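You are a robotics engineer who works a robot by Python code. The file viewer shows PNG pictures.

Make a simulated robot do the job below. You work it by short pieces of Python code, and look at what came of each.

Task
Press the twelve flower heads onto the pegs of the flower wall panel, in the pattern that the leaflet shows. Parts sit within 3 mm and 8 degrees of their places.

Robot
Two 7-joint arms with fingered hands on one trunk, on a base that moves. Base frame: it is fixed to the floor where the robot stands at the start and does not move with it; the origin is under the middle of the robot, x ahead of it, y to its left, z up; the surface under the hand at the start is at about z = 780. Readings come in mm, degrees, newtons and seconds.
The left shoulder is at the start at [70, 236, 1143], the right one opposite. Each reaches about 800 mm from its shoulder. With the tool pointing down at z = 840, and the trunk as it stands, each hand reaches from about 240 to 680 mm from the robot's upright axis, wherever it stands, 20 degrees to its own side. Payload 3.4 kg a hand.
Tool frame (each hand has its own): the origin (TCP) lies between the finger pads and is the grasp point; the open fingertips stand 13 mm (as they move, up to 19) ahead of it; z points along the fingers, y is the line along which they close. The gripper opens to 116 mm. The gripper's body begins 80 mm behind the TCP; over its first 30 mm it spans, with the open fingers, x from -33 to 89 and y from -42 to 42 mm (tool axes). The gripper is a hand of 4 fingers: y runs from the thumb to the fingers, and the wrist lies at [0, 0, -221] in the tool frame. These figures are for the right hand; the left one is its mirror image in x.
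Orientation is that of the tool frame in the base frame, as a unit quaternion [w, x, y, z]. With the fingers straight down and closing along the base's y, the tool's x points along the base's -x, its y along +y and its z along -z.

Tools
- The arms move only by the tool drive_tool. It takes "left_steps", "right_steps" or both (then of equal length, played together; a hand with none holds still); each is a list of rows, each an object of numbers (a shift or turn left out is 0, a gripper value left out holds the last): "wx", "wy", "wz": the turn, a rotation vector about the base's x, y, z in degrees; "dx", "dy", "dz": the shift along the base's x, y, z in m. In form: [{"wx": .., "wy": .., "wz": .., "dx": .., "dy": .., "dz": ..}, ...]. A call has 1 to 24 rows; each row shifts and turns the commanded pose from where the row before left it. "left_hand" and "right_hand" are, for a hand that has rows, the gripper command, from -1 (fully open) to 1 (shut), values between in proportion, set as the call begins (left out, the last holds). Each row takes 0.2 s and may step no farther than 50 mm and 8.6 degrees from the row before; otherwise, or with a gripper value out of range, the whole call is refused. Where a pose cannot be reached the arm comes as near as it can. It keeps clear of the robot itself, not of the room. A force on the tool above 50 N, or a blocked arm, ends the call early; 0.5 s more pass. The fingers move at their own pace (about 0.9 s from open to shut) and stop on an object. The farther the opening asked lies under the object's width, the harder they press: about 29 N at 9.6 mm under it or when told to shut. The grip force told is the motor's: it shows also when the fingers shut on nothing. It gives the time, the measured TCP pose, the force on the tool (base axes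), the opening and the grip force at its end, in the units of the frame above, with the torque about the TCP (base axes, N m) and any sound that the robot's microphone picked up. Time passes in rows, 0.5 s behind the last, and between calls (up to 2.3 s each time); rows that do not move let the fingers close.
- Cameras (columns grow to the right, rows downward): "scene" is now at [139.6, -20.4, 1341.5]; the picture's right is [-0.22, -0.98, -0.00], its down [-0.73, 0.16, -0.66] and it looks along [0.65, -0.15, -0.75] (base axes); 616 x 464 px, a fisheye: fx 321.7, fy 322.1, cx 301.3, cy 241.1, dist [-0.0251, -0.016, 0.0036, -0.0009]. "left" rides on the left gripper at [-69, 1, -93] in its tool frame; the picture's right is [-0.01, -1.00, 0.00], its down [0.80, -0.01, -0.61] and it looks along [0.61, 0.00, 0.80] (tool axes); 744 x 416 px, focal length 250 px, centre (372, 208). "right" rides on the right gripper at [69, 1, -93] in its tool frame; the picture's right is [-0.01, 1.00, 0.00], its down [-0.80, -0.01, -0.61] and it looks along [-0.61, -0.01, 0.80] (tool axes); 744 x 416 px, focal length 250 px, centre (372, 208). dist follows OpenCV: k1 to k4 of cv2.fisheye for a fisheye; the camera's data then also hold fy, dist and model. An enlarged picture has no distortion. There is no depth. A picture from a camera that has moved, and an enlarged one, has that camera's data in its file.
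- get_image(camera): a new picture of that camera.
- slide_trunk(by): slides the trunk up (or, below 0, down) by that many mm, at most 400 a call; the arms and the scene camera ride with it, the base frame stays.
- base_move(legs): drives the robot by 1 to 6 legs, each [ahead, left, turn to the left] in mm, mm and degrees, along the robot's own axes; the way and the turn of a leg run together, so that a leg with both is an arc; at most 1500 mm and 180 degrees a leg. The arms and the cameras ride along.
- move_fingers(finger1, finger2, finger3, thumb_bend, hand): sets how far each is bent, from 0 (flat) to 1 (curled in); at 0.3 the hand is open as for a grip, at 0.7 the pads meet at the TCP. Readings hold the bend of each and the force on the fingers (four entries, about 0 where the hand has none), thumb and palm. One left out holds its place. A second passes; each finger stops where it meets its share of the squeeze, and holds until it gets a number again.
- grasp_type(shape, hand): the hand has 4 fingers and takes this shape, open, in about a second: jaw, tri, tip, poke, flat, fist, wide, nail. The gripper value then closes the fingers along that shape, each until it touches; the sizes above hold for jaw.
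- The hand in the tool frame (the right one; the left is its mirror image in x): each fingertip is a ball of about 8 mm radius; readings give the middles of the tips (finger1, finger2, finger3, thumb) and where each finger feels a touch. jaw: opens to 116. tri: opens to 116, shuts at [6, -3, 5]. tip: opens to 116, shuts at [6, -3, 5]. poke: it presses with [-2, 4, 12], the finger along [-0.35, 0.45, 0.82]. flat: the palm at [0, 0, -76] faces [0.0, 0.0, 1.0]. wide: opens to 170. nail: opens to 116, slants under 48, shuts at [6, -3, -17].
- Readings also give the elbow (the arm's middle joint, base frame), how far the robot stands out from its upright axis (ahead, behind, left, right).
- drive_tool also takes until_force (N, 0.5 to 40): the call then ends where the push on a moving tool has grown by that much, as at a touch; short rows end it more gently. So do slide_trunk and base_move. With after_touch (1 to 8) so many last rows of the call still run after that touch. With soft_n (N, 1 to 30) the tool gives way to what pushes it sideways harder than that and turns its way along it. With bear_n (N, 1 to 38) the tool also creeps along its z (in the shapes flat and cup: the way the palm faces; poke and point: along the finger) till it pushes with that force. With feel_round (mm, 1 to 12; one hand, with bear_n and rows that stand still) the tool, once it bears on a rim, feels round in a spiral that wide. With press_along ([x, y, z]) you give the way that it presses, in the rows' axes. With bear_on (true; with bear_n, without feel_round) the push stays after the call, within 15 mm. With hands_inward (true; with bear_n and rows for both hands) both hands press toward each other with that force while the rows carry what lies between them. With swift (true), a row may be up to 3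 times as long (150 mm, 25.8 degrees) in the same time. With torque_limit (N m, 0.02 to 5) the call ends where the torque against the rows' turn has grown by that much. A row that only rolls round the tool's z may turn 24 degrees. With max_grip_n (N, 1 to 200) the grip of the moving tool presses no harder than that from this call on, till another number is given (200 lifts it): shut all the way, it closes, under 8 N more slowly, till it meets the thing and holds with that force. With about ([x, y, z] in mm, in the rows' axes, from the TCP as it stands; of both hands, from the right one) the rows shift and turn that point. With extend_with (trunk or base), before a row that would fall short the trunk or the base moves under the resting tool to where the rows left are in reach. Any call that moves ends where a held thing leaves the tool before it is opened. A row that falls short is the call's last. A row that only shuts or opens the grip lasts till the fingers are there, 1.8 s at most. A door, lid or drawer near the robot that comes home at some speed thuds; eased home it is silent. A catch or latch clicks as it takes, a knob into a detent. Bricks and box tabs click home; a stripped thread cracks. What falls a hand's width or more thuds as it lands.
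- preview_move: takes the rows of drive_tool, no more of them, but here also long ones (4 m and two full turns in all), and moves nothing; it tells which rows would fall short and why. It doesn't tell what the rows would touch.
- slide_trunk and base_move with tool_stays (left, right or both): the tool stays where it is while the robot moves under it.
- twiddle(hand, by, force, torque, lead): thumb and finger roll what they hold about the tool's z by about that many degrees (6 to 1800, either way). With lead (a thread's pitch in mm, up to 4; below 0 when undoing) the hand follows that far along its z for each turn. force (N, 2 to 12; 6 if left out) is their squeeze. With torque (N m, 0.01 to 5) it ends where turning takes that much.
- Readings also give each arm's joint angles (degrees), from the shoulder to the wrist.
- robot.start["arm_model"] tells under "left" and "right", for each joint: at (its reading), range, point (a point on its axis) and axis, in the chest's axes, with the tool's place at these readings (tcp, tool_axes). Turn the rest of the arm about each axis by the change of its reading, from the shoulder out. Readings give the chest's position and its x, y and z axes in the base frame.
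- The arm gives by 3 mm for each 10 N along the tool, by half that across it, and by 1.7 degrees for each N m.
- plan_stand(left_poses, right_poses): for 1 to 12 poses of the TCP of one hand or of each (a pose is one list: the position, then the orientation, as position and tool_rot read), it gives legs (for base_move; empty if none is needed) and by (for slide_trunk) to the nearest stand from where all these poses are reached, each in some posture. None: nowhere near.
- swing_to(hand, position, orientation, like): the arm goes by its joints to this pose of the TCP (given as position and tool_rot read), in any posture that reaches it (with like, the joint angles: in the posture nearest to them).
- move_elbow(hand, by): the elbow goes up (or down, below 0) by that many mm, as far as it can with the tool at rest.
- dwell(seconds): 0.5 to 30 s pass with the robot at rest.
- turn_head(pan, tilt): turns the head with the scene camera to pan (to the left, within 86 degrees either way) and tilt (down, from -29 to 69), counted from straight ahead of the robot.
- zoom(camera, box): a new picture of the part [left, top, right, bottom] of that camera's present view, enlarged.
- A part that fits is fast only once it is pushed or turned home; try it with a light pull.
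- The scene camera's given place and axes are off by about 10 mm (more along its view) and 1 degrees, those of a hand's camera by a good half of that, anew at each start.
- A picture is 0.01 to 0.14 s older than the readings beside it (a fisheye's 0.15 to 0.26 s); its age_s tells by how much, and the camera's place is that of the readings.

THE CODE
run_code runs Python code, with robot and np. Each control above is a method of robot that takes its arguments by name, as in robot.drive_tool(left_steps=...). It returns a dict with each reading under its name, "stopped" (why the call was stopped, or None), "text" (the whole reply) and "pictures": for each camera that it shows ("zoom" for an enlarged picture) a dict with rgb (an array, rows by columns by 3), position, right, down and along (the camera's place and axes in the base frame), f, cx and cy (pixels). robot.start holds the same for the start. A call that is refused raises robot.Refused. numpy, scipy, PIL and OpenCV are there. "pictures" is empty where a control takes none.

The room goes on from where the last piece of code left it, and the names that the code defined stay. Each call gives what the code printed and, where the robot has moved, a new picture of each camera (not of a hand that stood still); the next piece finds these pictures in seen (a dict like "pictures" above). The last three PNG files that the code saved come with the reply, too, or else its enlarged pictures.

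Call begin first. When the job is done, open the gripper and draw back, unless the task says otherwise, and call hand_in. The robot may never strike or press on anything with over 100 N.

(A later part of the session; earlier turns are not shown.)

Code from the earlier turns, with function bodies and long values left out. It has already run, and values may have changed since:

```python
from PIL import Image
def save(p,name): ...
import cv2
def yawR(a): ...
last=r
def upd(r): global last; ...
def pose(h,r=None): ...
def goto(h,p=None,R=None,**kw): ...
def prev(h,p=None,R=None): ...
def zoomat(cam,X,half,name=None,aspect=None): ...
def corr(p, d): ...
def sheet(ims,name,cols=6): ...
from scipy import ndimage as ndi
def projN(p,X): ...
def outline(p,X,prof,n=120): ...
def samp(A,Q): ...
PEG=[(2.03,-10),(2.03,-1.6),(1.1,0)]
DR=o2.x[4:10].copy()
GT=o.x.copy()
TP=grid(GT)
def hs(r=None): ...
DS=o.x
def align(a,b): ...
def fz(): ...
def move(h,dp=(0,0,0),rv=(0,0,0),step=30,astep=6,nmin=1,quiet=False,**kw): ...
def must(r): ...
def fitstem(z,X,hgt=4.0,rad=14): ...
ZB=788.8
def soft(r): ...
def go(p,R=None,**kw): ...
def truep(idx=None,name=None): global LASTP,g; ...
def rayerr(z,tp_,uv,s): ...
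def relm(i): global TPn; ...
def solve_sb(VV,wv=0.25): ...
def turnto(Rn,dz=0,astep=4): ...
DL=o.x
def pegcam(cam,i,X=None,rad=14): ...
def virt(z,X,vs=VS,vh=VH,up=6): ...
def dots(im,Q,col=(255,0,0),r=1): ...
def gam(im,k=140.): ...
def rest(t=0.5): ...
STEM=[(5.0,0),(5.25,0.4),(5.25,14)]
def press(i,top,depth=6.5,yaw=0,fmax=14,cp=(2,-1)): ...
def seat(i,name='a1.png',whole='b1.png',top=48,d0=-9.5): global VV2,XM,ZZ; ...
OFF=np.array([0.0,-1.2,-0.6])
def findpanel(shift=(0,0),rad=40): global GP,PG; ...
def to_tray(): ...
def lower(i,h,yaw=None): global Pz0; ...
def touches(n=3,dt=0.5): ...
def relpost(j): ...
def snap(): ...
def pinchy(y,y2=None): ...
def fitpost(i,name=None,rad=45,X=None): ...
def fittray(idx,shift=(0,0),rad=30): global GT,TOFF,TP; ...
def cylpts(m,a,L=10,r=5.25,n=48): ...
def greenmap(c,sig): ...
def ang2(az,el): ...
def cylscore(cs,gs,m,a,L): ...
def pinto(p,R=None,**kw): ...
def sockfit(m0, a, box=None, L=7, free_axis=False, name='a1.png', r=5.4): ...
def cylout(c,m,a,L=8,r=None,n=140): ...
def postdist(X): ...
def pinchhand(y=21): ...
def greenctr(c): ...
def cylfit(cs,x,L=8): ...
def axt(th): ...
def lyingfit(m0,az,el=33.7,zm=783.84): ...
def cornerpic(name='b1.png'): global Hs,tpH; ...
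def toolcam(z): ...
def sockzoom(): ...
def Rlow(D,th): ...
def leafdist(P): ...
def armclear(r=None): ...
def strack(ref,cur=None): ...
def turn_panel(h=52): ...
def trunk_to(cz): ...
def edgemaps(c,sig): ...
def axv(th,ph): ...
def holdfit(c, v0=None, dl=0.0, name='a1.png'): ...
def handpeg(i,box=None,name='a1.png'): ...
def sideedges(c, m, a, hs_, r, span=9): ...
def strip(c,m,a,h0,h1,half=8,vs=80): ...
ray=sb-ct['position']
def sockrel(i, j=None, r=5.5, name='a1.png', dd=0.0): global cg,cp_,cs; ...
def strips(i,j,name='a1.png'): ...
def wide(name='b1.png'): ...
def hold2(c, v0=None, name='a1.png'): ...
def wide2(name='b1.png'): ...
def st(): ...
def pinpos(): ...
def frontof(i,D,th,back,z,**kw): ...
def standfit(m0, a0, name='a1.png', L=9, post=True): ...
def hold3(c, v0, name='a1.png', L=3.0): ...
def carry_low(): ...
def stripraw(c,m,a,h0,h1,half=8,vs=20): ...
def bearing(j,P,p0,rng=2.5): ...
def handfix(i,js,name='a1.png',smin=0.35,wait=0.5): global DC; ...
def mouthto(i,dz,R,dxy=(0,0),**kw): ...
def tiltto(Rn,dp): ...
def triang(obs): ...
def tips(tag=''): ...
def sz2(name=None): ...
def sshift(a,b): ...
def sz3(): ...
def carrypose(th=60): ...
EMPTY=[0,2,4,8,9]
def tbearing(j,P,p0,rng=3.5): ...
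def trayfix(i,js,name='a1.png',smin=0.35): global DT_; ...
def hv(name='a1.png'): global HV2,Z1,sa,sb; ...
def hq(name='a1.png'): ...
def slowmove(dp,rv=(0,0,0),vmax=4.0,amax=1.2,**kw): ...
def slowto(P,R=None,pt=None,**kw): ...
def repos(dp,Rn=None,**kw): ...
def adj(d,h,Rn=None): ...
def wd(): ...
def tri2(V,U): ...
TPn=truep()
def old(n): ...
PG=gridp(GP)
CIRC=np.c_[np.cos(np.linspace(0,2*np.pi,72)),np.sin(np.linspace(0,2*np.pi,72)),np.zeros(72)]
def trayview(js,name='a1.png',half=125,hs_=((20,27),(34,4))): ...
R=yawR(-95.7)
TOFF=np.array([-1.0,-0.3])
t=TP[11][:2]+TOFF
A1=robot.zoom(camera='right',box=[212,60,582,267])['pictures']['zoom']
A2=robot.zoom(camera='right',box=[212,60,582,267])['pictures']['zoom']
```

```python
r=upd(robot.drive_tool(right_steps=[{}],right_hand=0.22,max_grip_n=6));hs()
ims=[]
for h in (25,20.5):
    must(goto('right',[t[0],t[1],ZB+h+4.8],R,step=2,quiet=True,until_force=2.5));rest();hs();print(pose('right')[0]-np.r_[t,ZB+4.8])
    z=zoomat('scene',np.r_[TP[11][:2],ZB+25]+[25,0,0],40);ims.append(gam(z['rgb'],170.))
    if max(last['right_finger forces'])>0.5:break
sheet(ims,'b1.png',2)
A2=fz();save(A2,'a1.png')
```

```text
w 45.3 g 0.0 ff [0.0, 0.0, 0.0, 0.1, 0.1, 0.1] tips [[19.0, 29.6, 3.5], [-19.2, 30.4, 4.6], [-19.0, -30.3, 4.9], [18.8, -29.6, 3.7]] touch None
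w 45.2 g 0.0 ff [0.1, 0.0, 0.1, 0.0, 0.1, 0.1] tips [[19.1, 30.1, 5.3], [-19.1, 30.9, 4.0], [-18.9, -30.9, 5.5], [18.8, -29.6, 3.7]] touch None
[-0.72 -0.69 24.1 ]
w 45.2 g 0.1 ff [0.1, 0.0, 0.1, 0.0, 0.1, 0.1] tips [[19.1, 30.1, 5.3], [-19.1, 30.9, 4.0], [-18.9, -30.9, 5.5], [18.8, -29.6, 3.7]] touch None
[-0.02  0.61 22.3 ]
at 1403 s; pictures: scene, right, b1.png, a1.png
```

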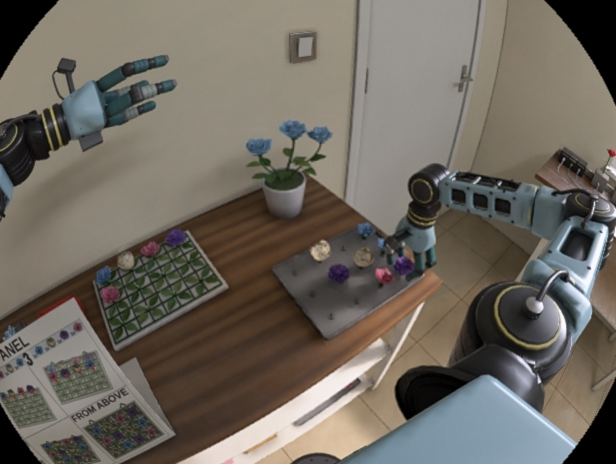

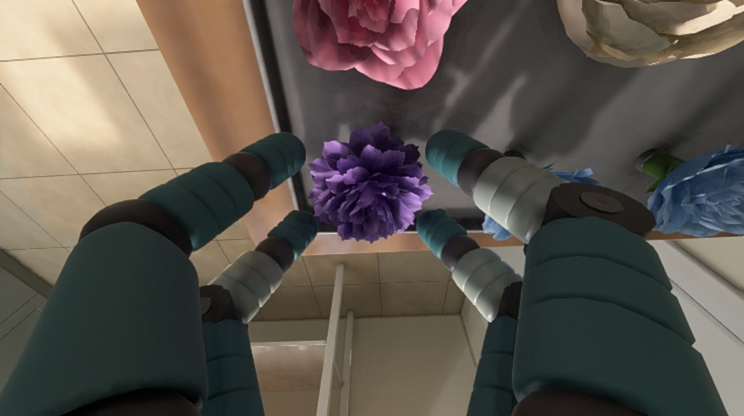

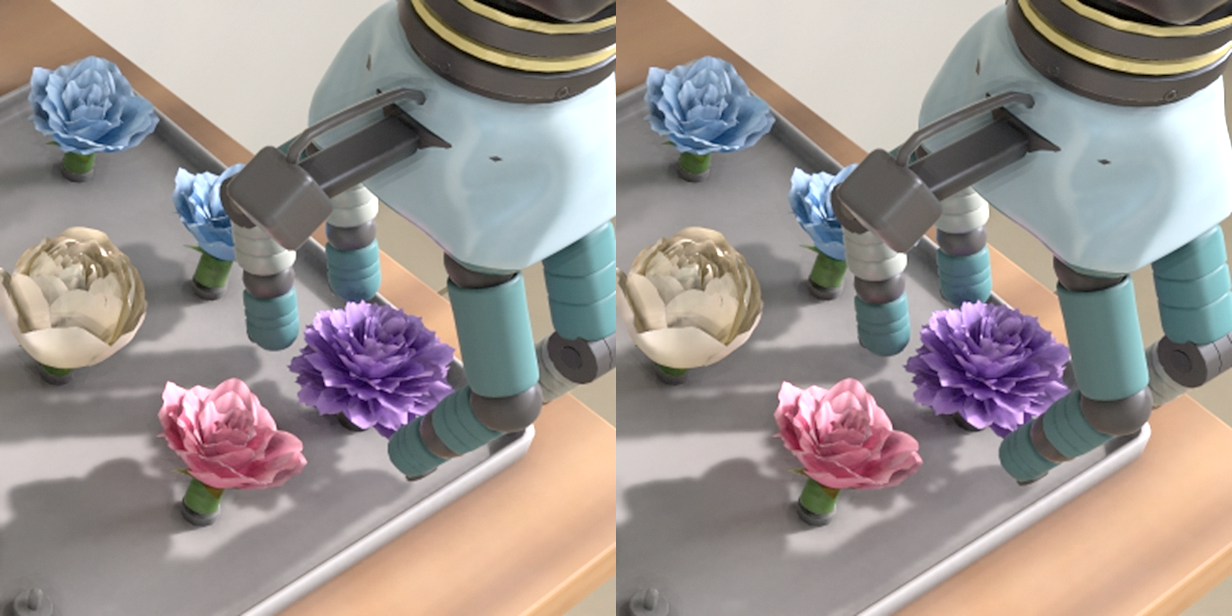

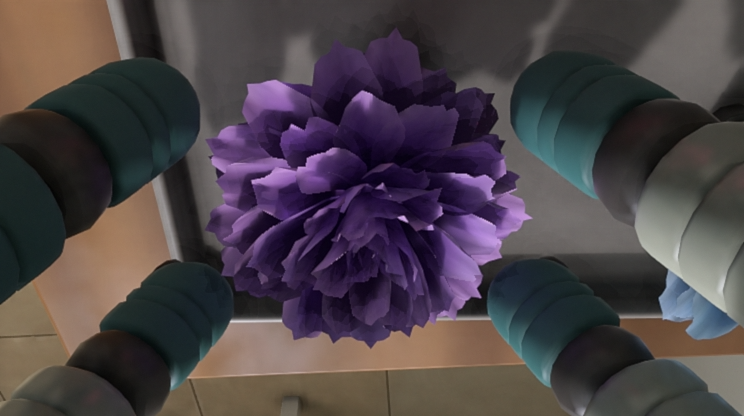

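```python
must(move('right',(0,0,-0.8),quiet=True));P0=fz()
r=upd(robot.drive_tool(right_steps=[{}]*8,right_hand=0.75,max_grip_n=6));hs();print(pose('right')[0]-np.r_[t,ZB+4.8],r['right_force'])
rest();hs();P1=fz();sheet([gam(P0['rgb'],150.),gam(P1['rgb'],150.)],'a1.png',1)
z=zoomat('scene',np.r_[TP[11][:2],ZB+25]+[25,0,0],40,'b1.png')
```

```text
w 34.5 g 5.9 ff [4.5, 5.4, 4.0, 0.0, 4.7, 0.1] tips [[18.7, 23.8, 4.2], [-19.7, 25.0, 5.0], [-18.6, -23.6, 3.8], [19.3, -24.3, 3.8]] touch [[15.5, 19.1, 5.2], [-15.5, 19.9, 6.0], [-14.8, -20.1, 2.7], [14.6, -19.8, 0.9]]
[ 0.28  1.11 20.3 ] [-0.1, -0.2, 0.2]
w 34.5 g 6.3 ff [4.5, 5.4, 4.0, 0.1, 4.8, 0.0] tips [[18.7, 23.8, 4.2], [-19.7, 25.0, 5.0], [-18.6, -23.6, 3.8], [19.3, -24.3, 3.8]] touch [[14.9, 20.1, 4.5], [-15.9, 19.5, 6.5], [-15.6, -19.5, 3.3], [14.6, -19.3, 0.8]]
at 1407 s; pictures: scene, right, a1.png, b1.png
```

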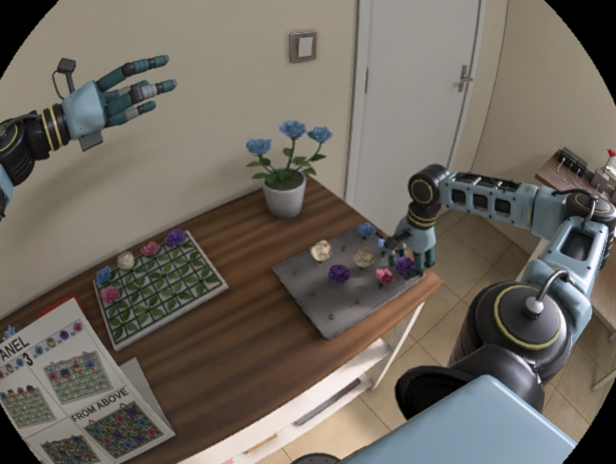

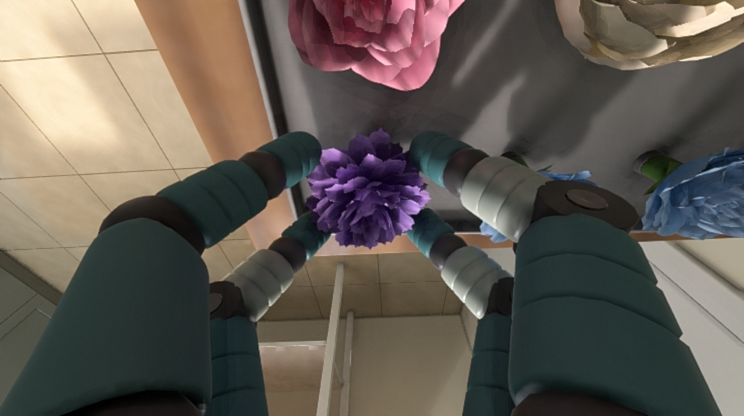

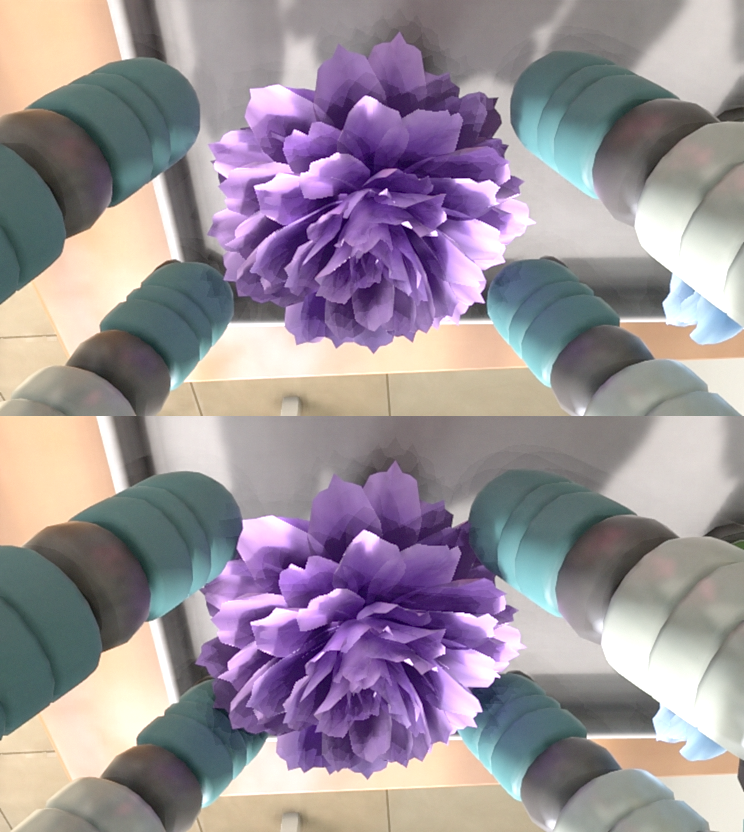

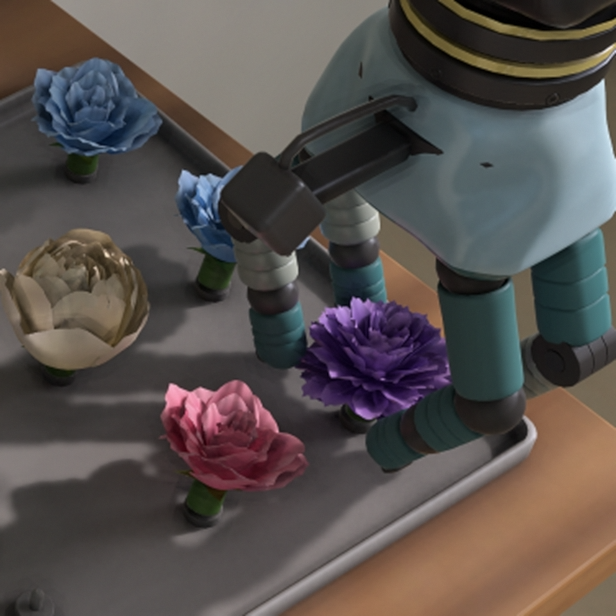

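```python
soft(move('right',(0,0,14),step=2,quiet=True));hs();print(last['right_force'])
soft(move('right',(0,0,40),step=8,quiet=True));rest();hs()
P2=fz();sheet([gam(P1['rgb'],150.),gam(P2['rgb'],150.)],'a1.png',1)
p,R=pose('right');z=zoomat('scene',p+[0,0,-15],40,'b1.png')
```

```text
w 34.1 g 6.2 ff [4.4, 5.6, 4.2, 0.0, 5.1, 0.0] tips [[18.7, 23.8, 4.2], [-19.7, 25.0, 5.0], [-18.6, -23.6, 3.8], [19.3, -24.3, 3.8]] touch [[14.8, 18.8, 5.6], [-16.4, 20.4, 6.1], [-15.7, -20.2, 2.8], [14.3, -21.3, 0.9]]
[0.5, 0.3, -0.1]
w 33.1 g 6.1 ff [4.3, 5.8, 4.6, 0.0, 4.6, 0.0] tips [[18.7, 23.8, 4.2], [-19.1, 24.7, 5.4], [-18.6, -23.6, 3.8], [18.4, -25.3, 4.9]] touch [[15.2, 19.7, 5.5], [-16.0, 18.8, 5.1], [-15.2, -20.5, 1.6], [15.2, -20.5, 1.0]]
at 1410 s; pictures: scene, right, a1.png, b1.png
```

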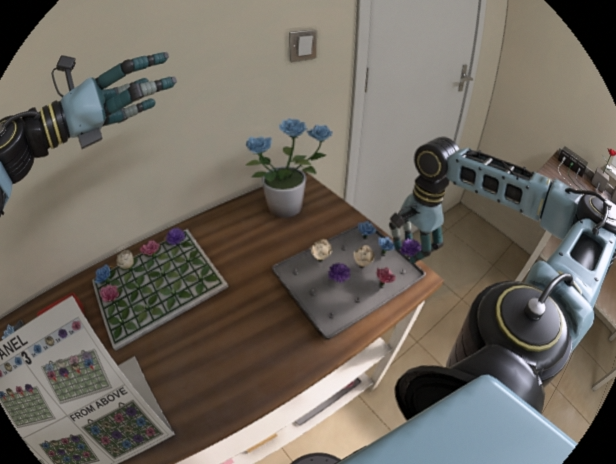

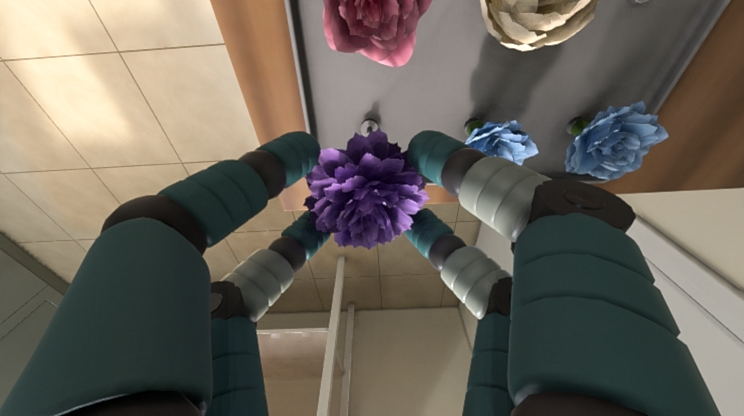

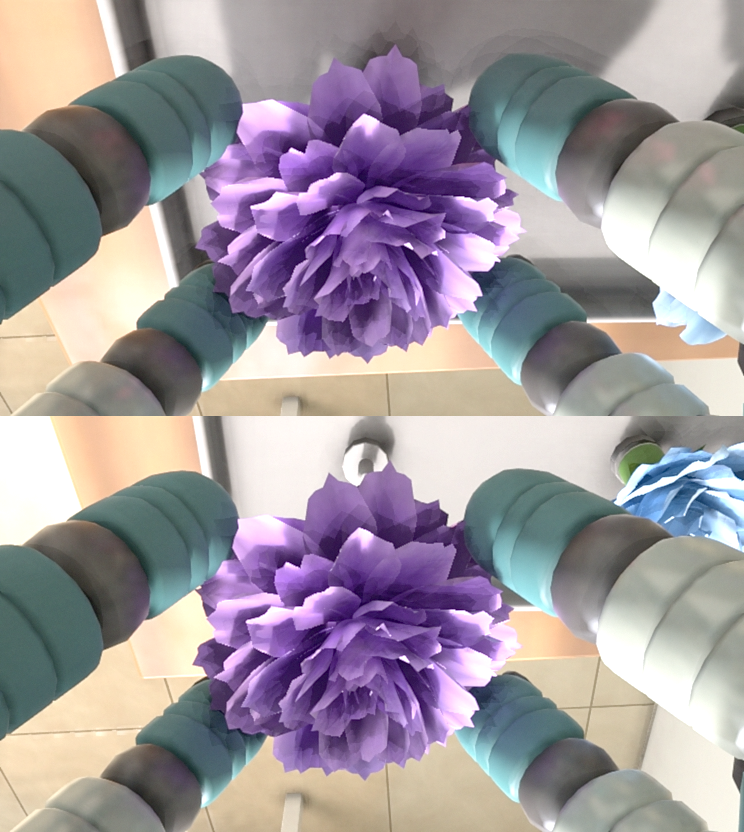

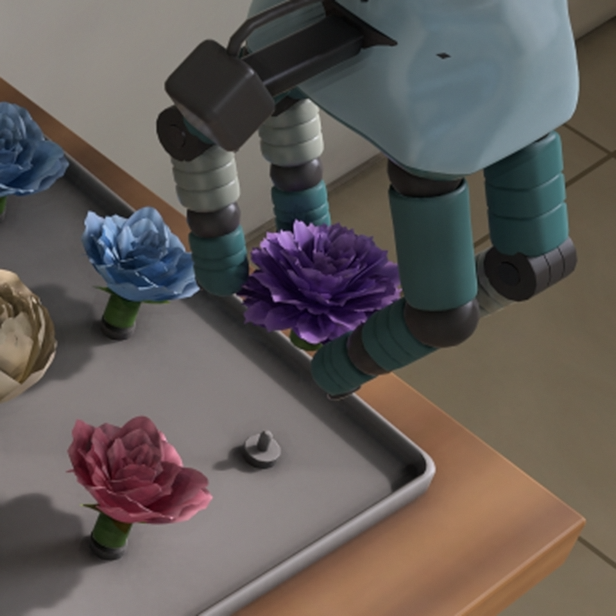

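```python
EMPTY.append(11)
turn_panel(52)
upd(robot.turn_head(pan=-58,tilt=34))
go([720,130,900],yawR(0),step=20);armclear()
trunk_to(965);armclear();hs()
print(last['left_elbow'],last['left_joint angles'])
rest();p,R=pose('right');z=zoomat('scene',p+[0,0,-15],51,'b1.png');print(z['position'])
```

```text
base [96.4, 150.1, 52.3] None ['right_touch: [[15.3, 18.2, 5.5], [-15.8, 19.2, 4.9], [-16.0, -20.0, 0.7], [14.5, -19.7, 1.8]]']
w 34.3 g 5.6 ff [4.0, 6.1, 4.6, 0.0, 5.1, 0.0] tips [[19.1, 22.5, 3.7], [-19.3, 23.4, 4.1], [-18.6, -23.6, 3.8], [19.2, -24.5, 4.0]] touch [[15.3, 18.2, 5.5], [-15.8, 19.2, 4.9], [-16.0, -20.0, 0.7], [14.5, -19.7, 1.8]]
   elbow [ 444.4 -186.8 1158.2] wrist [ 612.   69. 1146.] forearm-leaflet 189 joints [82.1, 123.1, -82.5, 133.1, 93.3, -87.6, -39.8]
   elbow [ 537.  -113.6 1152. ] wrist [ 721.  132. 1121.] forearm-leaflet 180 joints [79.0, 97.9, -84.0, 105.0, 90.1, -85.0, -30.6]
chest 995.8 left [ 587.4  490.1 1175.1]
   elbow [ 550.6  -95.5 1005.1] wrist [ 722.  132. 1122.] forearm-leaflet 176 joints [90.2, 92.7, -67.5, 99.5, 93.9, -112.4, -30.2]
w 33.6 g 6.0 ff [4.2, 5.6, 4.5, 0.1, 5.0, 0.0] tips [[19.1, 22.5, 3.7], [-19.3, 23.4, 4.1], [-18.6, -23.6, 3.8], [19.5, -24.1, 4.3]] touch [[15.7, 17.9, 4.5], [-15.7, 19.1, 5.1], [-15.9, -20.3, 0.8], [15.1, -20.2, 3.4]]
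[122.4, 555.8, 1067.3] [103.1, 3.9, -71.2, 48.8, -31.8, 46.3, -116.5]
[ 232.5  181.6 1218.2]
at 1427 s; pictures: scene, right, left, b1.png
```

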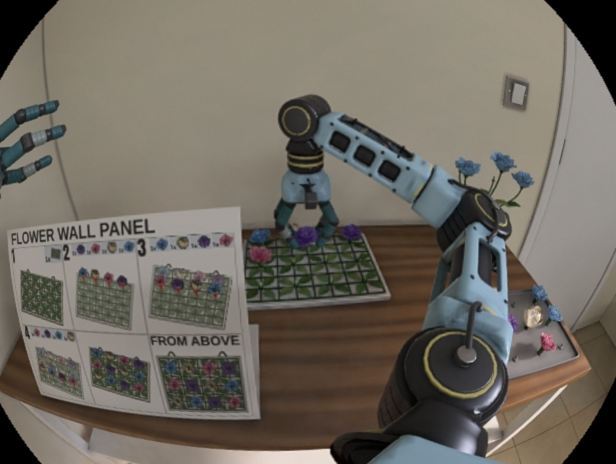

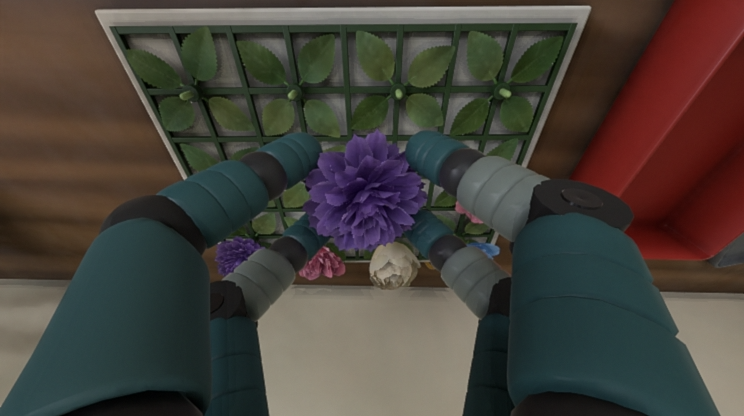

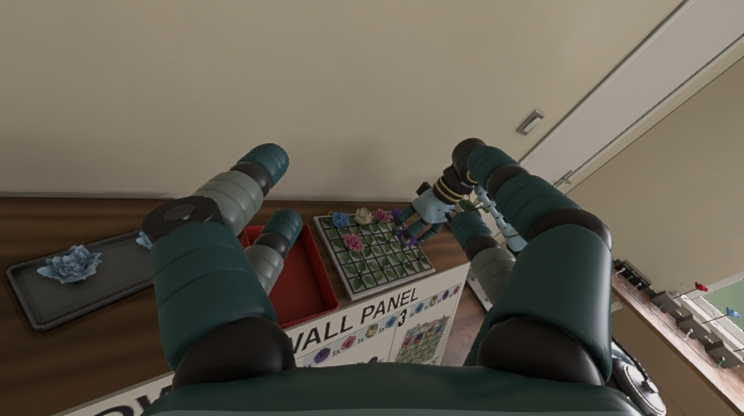

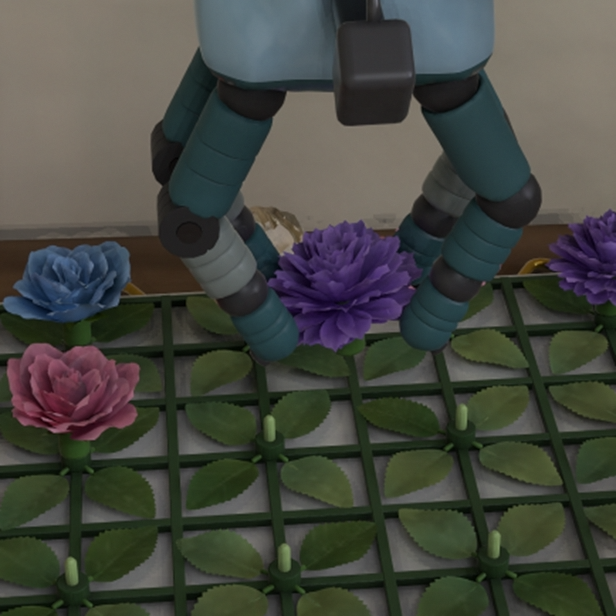

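```python
sb=np.array([0,0,26.0])
trunk_to(1060)
go([740,140,965],yawR(0),step=15);armclear();rest()
p,R=pose('right');X=p+R.apply(sb)
def pair(X,name='a1.png',vs=10,vh=30,up=14):
    ZZ_=[];ims=[]
    for cam in('scene','left'):
        z=corr(zoomat(cam,np.array(X)+[0,0,10],51 if cam=='scene' else 62),DS if cam=='scene' else DL);v=virt(z,np.array(X,float),vs=vs,vh=vh,up=up);ZZ_.append(v);im=gam(v['rgb'],120.)
        dots(im,projN(v,np.array(X)+np.arange(0,40,3)[:,None]*[0,0,1.]),(0,255,255),1);ims.append(im)
        d=np.array(X)-z['position'];print(cam,z['position'].round(),'elev %.1f az %.1f dist %.0f'%(np.degrees(np.arctan2(-d[2],np.hypot(*d[:2]))),np.degrees(np.arctan2(d[1],d[0])),np.linalg.norm(d)))
    sheet(ims,name,2);return ZZ_
V=pair(X)
```

```text
chest 1059.5 left [ 586.4  491.3 1237.4]
   elbow [ 558.1  -83.5 1069.7] wrist [ 740.  139. 1183.] forearm-leaflet 210 joints [88.9, 89.5, -66.3, 94.4, 91.7, -112.0, -32.6]
scene [ 228.  188. 1291.] elev 34.6 az -5.3 dist 625
left [ 527.  574. 1305.] elev 37.4 az -63.9 dist 608
at 1431 s; pictures: scene, right, left, a1.png
```

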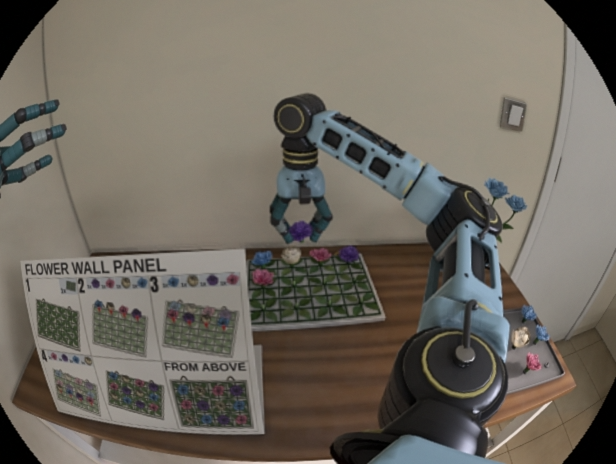

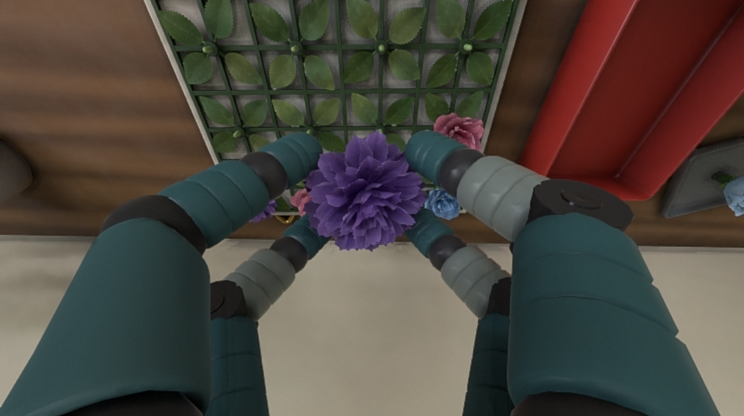

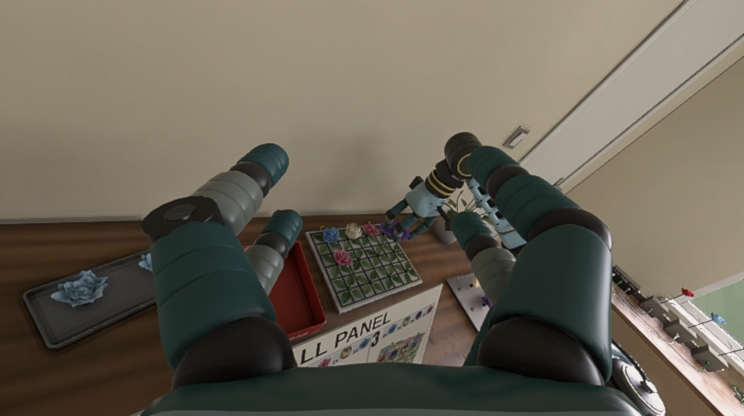

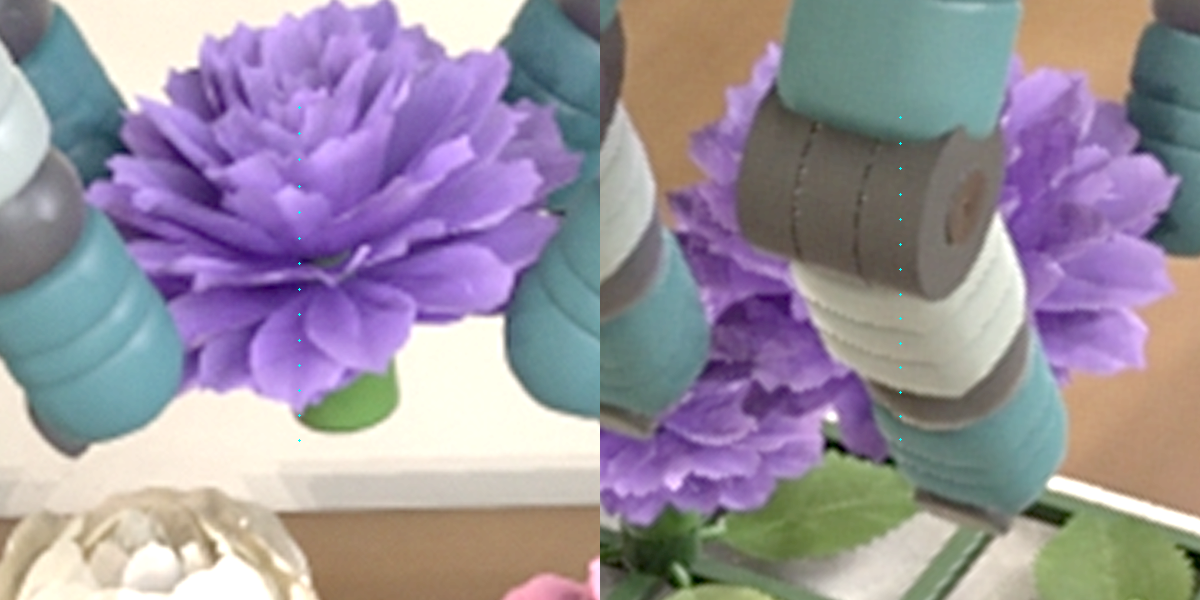

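```python
i=5
ax=np.array([0,-0.11,1.0]);ax/=np.linalg.norm(ax)   # tool axis direction from head to mouth
sb=np.array([0,-2.7,24.5])
def upright(ax,yaw=0): return align(yawR(yaw).apply(ax),[0,0,-1])*yawR(yaw)
R=upright(ax,0)
go(PG[i]+OFF+[0,0,32]-R.apply(sb),R,step=10);armclear()
trunk_to(950);armclear();hs()
upd(robot.turn_head(pan=-56,tilt=32));rest()
def shot(i,rad=30,hgt=3.0):
    tp=truep();X=tp[0]+tp[1].apply(sb)
    z=pegcam('scene',i,rad=25);v=virt(z,X,vs=10,vh=30,up=14)
    uv,s,Q=fitstem(z,X,hgt,rad);o_,d_=ray(z,*uv);X2=o_+d_*((X-o_)@d_)
    im=gam(v['rgb'],120.);Qv,_=outline(v,X2,STEM,n=80);dots(im,Qv[Qv[:,1]>projN(v,X2+[0,0,4])[1]]);dots(im,projN(v,X2+np.arange(0,40,3)[:,None]*[0,0,1.]),(0,255,255),1)
    d=X-z['position'];print('score %.2f'%s,'err (right,up)',rayerr(z,tp,uv,sb).round(2),'pred rel tip',(X-PG[i]).round(2),'elev %.1f'%np.degrees(np.arctan2(-d[2],np.hypot(*d[:2]))))
    return (z,tp,uv),im,v
S1,im1,v1=shot(i);Image.fromarray(im1).save('a1.png')
```

```text
elbow [ 554.7  -91.5 1064. ] wrist [ 773.  127. 1092.] forearm-leaflet 202 joints [79.1, 91.5, -73.3, 90.2, 94.2, -91.1, -38.8]
chest 953.1 left [ 585.8  491.7 1140.8]
   elbow [569.9 -64.2 966.3] wrist [ 772.  129. 1092.] forearm-leaflet 193 joints [92.7, 85.1, -67.2, 83.6, 91.4, -110.5, -38.3]
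w 33.2 g 6.1 ff [4.3, 5.7, 4.7, 0.0, 4.9, 0.0] tips [[18.9, 22.5, 4.7], [-19.3, 23.4, 4.1], [-18.6, -23.3, 3.8], [19.5, -24.1, 4.3]] touch [[14.3, 18.0, 4.7], [-16.3, 18.9, 5.0], [-16.0, -20.8, 0.7], [15.7, -18.7, 3.1]]
bars off [-0.22  0.26  0.48] score 0.61 n 304
   scene shift [7.4 1.3] n 5 of 5 sd [0.34 0.16]
Traceback (most recent call last):
  File "code307", line 12, in shot
    uv,s,Q=fitstem(z,X,hgt,rad);o_,d_=ray(z,*uv);X2=o_+d_*((X-o_)@d_)
           ~~~~~~~^^^^^^^^^^^^^
  File "code53", line 18, in fitstem
    a=np.arange(-rad,rad+.1,.33);offs=np.stack(np.meshgrid(a,a),-1).reshape(-1,2);s=sc(offs);o=offs[s.argmax()]
                                                                                    ~~^^^^^^
  File "code53", line 16, in sc
    d=samp(gx,QQ)*N[None,:,0,None]+samp(gy,QQ)*N[None,:,1,None]
      ~~~~^^^^^^^
  File "code21", line 25, in samp
    return cv2.remap(A,Q[...,0].astype(np.float32).reshape(-1,Q.shape[-2]),Q[...,1].astype(np.float32).reshape(-1,Q.shape[-2]),cv2.INTER_LINEAR)
           ~~~~~~~~~^^^^^^^^^^^^^^^^^^^^^^^^^^^^^^^^^^^^^^^^^^^^^^^^^^^^^^^^^^^^^^^^^^^^^^^^^^^^^^^^^^^^^^^^^^^^^^^^^^^^^^^^^^^^^^^^^^^^^^^^^^^^
cv2.error: OpenCV(4.12.0) /io/opencv/modules/imgproc/src/imgwarp.cpp:1713: error: (-215:Assertion failed) dst.cols < SHRT_MAX && dst.rows < SHRT_MAX && src.cols < SHRT_MAX && src.rows < SHRT_MAX in function 'remap'
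at 1438 s; pictures: scene, right, left, 2886_zoom.png
```

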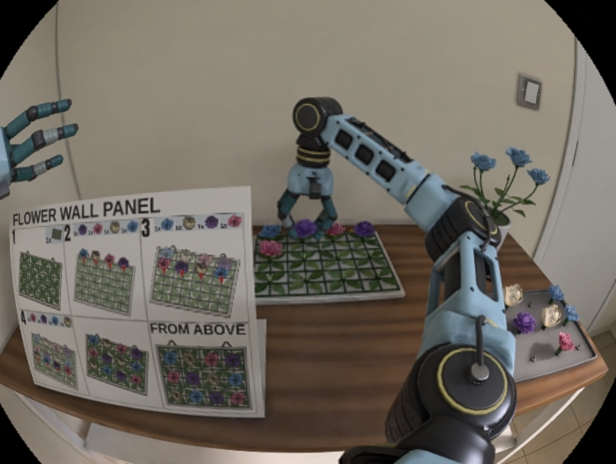

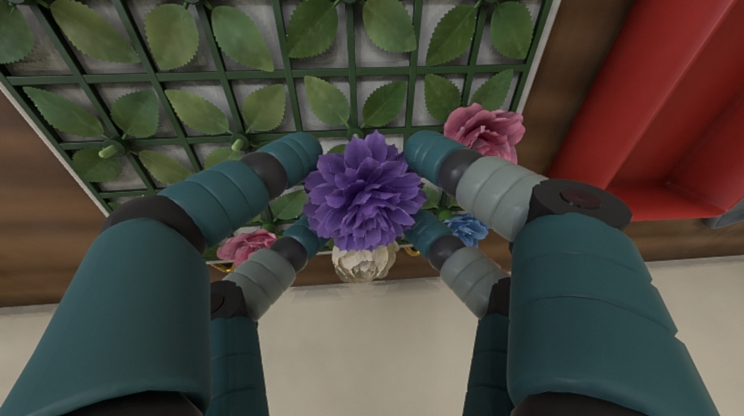

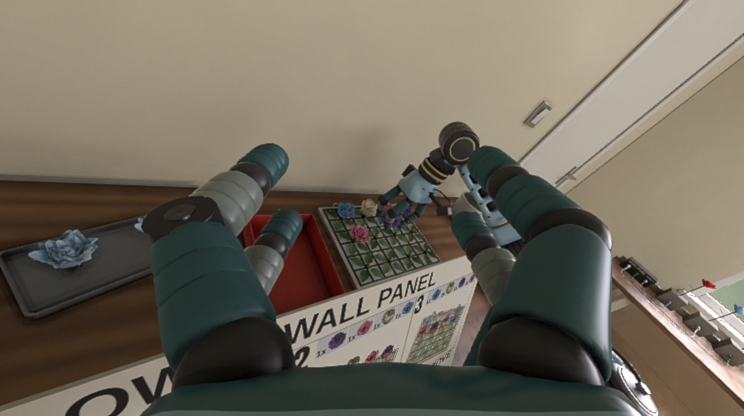

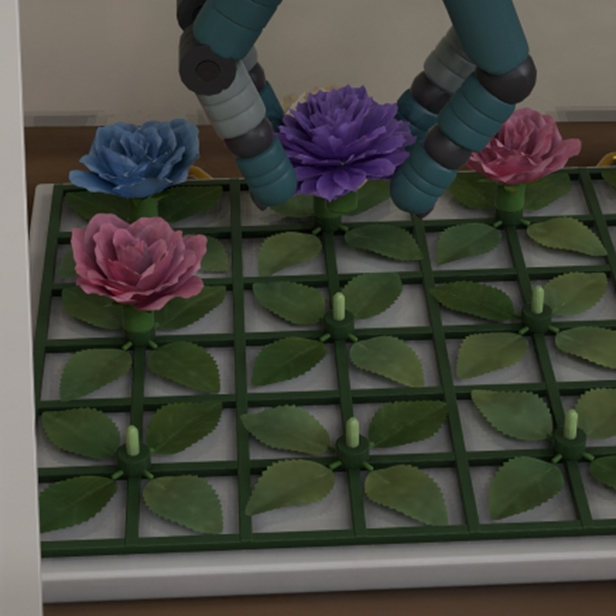

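```python
def shot(X0=None,rad=22,hgt=2.5):
    tp=truep();X=tp[0]+tp[1].apply(sb)
    z=pegcam('scene',None,X=np.r_[X[:2],PG[0][2]+8],rad=25);v=virt(z,X,vs=10,vh=30,up=14)
    uv,s,Q=fitstem(z,X,hgt,rad);o_,d_=ray(z,*uv);X2=o_+d_*((X-o_)@d_)
    im=gam(v['rgb'],120.);Qv,_=outline(v,X2,STEM,n=80);dots(im,Qv[Qv[:,1]>projN(v,X2+[0,0,4])[1]]);dots(im,projN(v,X2+np.arange(0,40,3)[:,None]*[0,0,1.]),(0,255,255),1)
    d=X-z['position'];print('score %.2f'%s,'err (right,up)',rayerr(z,tp,uv,sb).round(2),'pred',X.round(2),'elev %.1f'%np.degrees(np.arctan2(-d[2],np.hypot(*d[:2]))))
    return (z,tp,uv),im,v
M=(PG[5]+PG[6])/2+[0,0,24]
R=upright(ax,0);go(M+OFF-R.apply(sb),R,step=8);rest()
S1,im1,v1=shot()
turnto(upright(ax,-88),astep=6);rest();armclear()
S2,im2,v2=shot();sheet([im1,im2],'a1.png',2);hs()
```

```text
bars off [-1.43 -1.96 -0.2 ] score 0.61 n 292
   scene shift [6.8 1.1] n 4 of 4 sd [0.3  0.22]
score 0.91 err (right,up) [-0.95  5.94] pred [772.75 116.76 836.34] elev 32.6
   elbow [553.  -92.1 968.1] wrist [ 747.  116. 1081.] forearm-leaflet 188 joints [86.6, 91.7, -63.6, 92.7, 85.6, -109.0, 49.1]
bars off [ 1.04 -0.77 -1.16] score 0.53 n 211
   scene shift [6.7 1. ] n 4 of 4 sd [0.26 0.22]
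score 0.83 err (right,up) [-0.36  1.65] pred [772.02 115.72 836.98] elev 32.6
w 32.9 g 7.1 ff [4.6, 5.4, 5.0, 0.0, 4.3, 0.1] tips [[18.9, 22.5, 4.7], [-19.3, 23.4, 4.1], [-18.6, -23.3, 3.8], [19.5, -24.1, 4.3]] touch [[15.2, 17.7, 4.6], [-15.8, 18.9, 5.0], [-15.3, -18.6, 0.1], [14.9, -19.6, 1.5]]
at 1444 s; pictures: scene, right, a1.png
```

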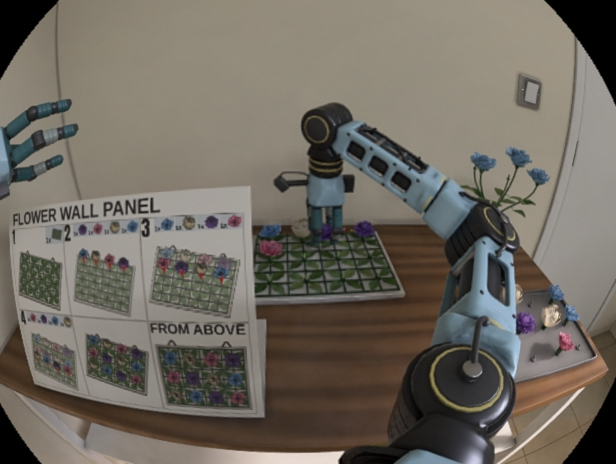

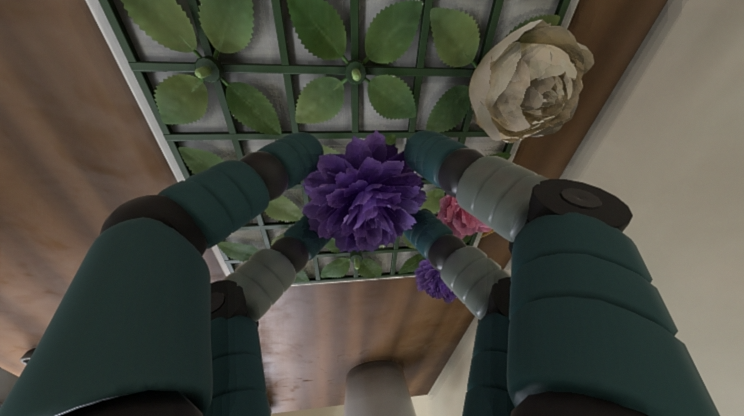

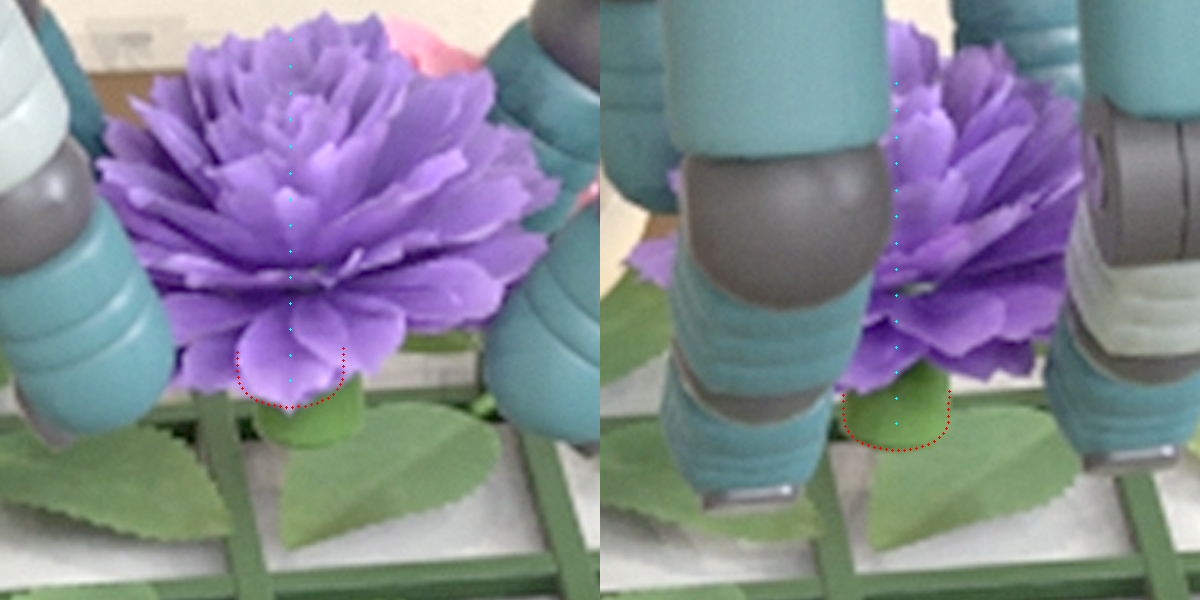

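```python
def fitstem2(z,X,hgt=2.5,rng=4.0):
    v=virt(z,X,vs=16,vh=14,up=0);A=ndi.gaussian_filter(np.asarray(v['rgb']).astype(np.float32),(1.5,1.5,0));I=np.log(A+8)
    F=np.stack([I[...,1],2*(I[...,1]-I[...,0]),2*(I[...,1]-I[...,2])],-1);gx=ndi.gaussian_filter(F,(3,3,0),order=(0,1,0))*16;gy=ndi.gaussian_filter(F,(3,3,0),order=(1,0,0))*16
    green=np.clip(((A[...,1]+2)/(np.maximum(A[...,0],A[...,2])+2)-1.12)/0.15,0,1).astype(np.float32)
    Q,N=outline(v,X,[(5.1,0),(5.35,0.4),(5.35,14)],n=200);k=Q[:,1]>projN(v,X+[0,0,hgt])[1];Q=Q[k];N=N[k]
    a=np.arange(-rng*16,rng*16+.1,1.0);offs=np.stack(np.meshgrid(a,a),-1).reshape(-1,2);QQ=Q[None]+offs[:,None]-.5
    d=samp(gx,QQ)*N[None,:,0,None]+samp(gy,QQ)*N[None,:,1,None];s=(np.tanh(np.linalg.norm(d,axis=-1)/0.45)*np.minimum(samp(green,QQ-N*14),samp(green,QQ-N*30))).mean(1)
    o=offs[s.argmax()];o_,d_=ray(v,*(projN(v,X)+o));X2=o_+d_*((X-o_)@d_);return projN(z,X2),s.max(),X2
def redraw(z,X,X2):
    v=virt(z,X,vs=10,vh=30,up=14);im=gam(v['rgb'],120.);Qv,_=outline(v,X2,STEM,n=80);dots(im,Qv[Qv[:,1]>projN(v,X2+[0,0,4])[1]]);dots(im,projN(v,X2+np.arange(0,40,3)[:,None]*[0,0,1.]),(0,255,255),1);return im
def shot(rng=4.0,hgt=2.5,zoff=8):
    tp=truep();X=tp[0]+tp[1].apply(sb)
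    z=pegcam('scene',None,X=np.r_[X[:2],PG[0][2]+zoff],rad=25);uv,s,X2=fitstem2(z,X,hgt,rng);d=X-z['position']
    print('score %.2f'%s,'err (right,up)',rayerr(z,tp,uv,sb).round(2),'pred',X.round(2),'elev %.1f'%np.degrees(np.arctan2(-d[2],np.hypot(*d[:2]))))
    return (z,tp,uv),redraw(z,X,X2)
VV=[];ims=[]
for z,tp,_ in (S1,S2):
    X=tp[0]+tp[1].apply(sb);uv,s,X2=fitstem2(z,X);VV.append((z,tp,uv));ims.append(redraw(z,X,X2));print(s,rayerr(z,tp,uv,sb))
turnto(upright(ax,-97),astep=6);rest();S3,im3=shot();VV.append(S3);ims.append(im3)
sheet(ims,'a1.png',3);sbn=solve_sb(VV)
```

```text
0.8485702043864204 [0.5  1.75]
0.8825181266535591 [-0.25  1.69]
bars off [-0.43 -0.42 -1.2 ] score 0.47 n 220
   scene shift [6.8 1.1] n 4 of 4 sd [0.3  0.22]
score 0.87 err (right,up) [-0.12  1.56] pred [771.48 116.53 837.12] elev 32.6
sb [ 0.23 -2.91 22.24] [[0.02, -0.04], [-0.09, 0.08], [0.09, -0.06]]
at 1446 s; pictures: scene, right, a1.png
```

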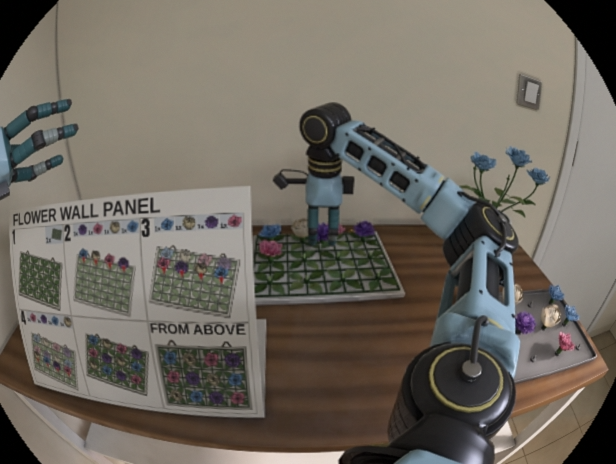

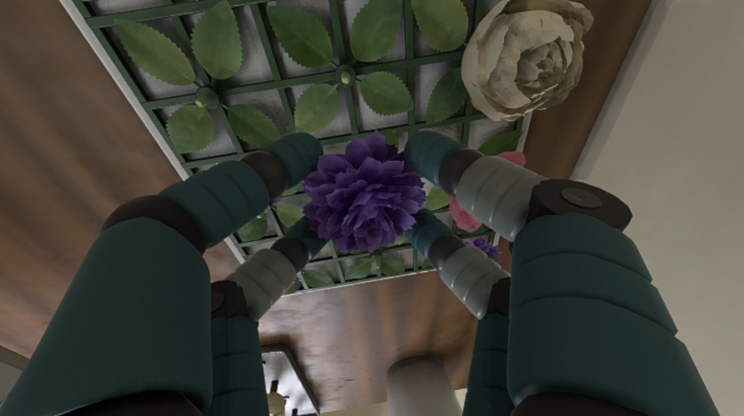

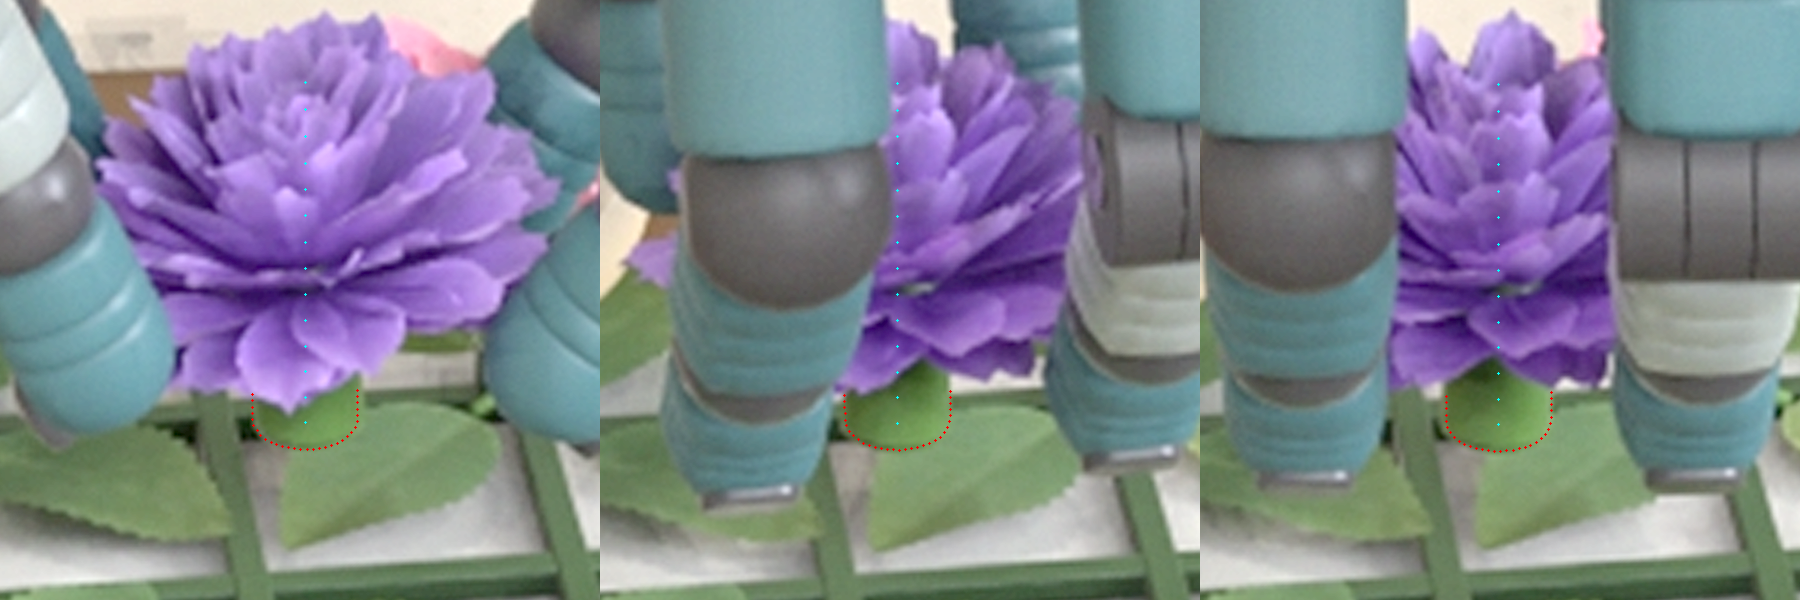

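```python
sb=sbn+[0,-0.1,0];i=5
R5=upright(ax,0);turnto(R5,astep=6)
p,R=pose('right');go(PG[i]+OFF+[0,0,24]-R5.apply(sb),R5,step=8);rest();d=relm(i)
soft(slowmove([-d[0],-d[1],8-d[2]],vmax=3));rest();d=relm(i);hs()
def home(i,h,tol=0.2,n=4,bias=(0,0)):
    for k in range(n):
        rest();d=relm(i);e=np.array([bias[0]-d[0],bias[1]-d[1],h-d[2]])
        if np.hypot(*e[:2])<tol and abs(e[2])<0.6:break
        soft(slowmove(e,vmax=1.5))
    return d
d=home(i,3.0)
def headchk(i,name='a1.png',rng=3.0):
    rest();d=relm(i);z=pegcam('scene',i,rad=25);X=PG[i]+d;uv,s,X2=fitstem2(z,X,2.5,rng);print('head score %.2f err (right,up)'%s,rayerr(z,TPn,uv,sb).round(2))
    v=virt(z,PG[i],vs=24,vh=14,up=1);im=gam(v['rgb'],110.);dots(im,outline(v,PG[i],PEG,n=40)[0],(0,255,255));Qv,_=outline(v,X2,STEM,n=80);dots(im,Qv[Qv[:,1]>projN(v,X2+[0,0,4])[1]])
    v=virt(z,PG[i],vs=6,vh=56,up=20);sheet([im,gam(v['rgb'],130.)],name,2);return d
d=headchk(i);hs()
```

```text
bars off [-0.45 -1.48 -0.5 ] score 0.61 n 257
   mouth rel tip [ 1.04 -0.7  24.03]
bars off [-1.17 -0.58  0.21] score 0.64 n 245
   mouth rel tip [0.73 0.14 7.14]
w 32.3 g 6.1 ff [4.4, 5.4, 4.9, 0.1, 4.2, 0.0] tips [[18.9, 22.5, 4.7], [-19.3, 23.4, 4.1], [-18.6, -23.3, 3.8], [18.5, -22.9, 4.1]] touch [[15.3, 18.0, 4.9], [-15.9, 19.3, 4.7], [-16.6, -18.6, 1.1], [15.1, -18.8, 1.1]]
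bars off [-1.16 -0.56  0.24] score 0.60 n 245
   mouth rel tip [0.72 0.12 7.2 ]
bars off [-1.47 -0.94  0.08] score 0.59 n 212
   mouth rel tip [-0.59 -0.16  3.85]
bars off [ 0.18 -2.18  0.37] score 0.59 n 209
   mouth rel tip [-0.11  0.37  2.11]
bars off [-1.91 -0.81  0.4 ] score 0.63 n 230
   mouth rel tip [0.38 0.51 3.01]
bars off [-1.45 -2.29 -0.78] score 0.61 n 213
   mouth rel tip [-0.04 -0.94  2.93]
   scene shift [7.4 1.7] n 5 of 5 sd [0.34 0.37]
head score 0.62 err (right,up) [0.31 0.69]
w 32.3 g 6.2 ff [4.5, 5.4, 4.9, 0.0, 4.2, 0.0] tips [[18.9, 22.5, 4.7], [-19.3, 23.4, 4.1], [-18.6, -23.3, 3.8], [18.5, -22.9, 4.1]] touch [[14.8, 17.6, 4.5], [-15.6, 19.2, 5.5], [-16.3, -19.1, 1.4], [14.2, -18.8, 1.8]]
at 1460 s; pictures: scene, right, a1.png
```

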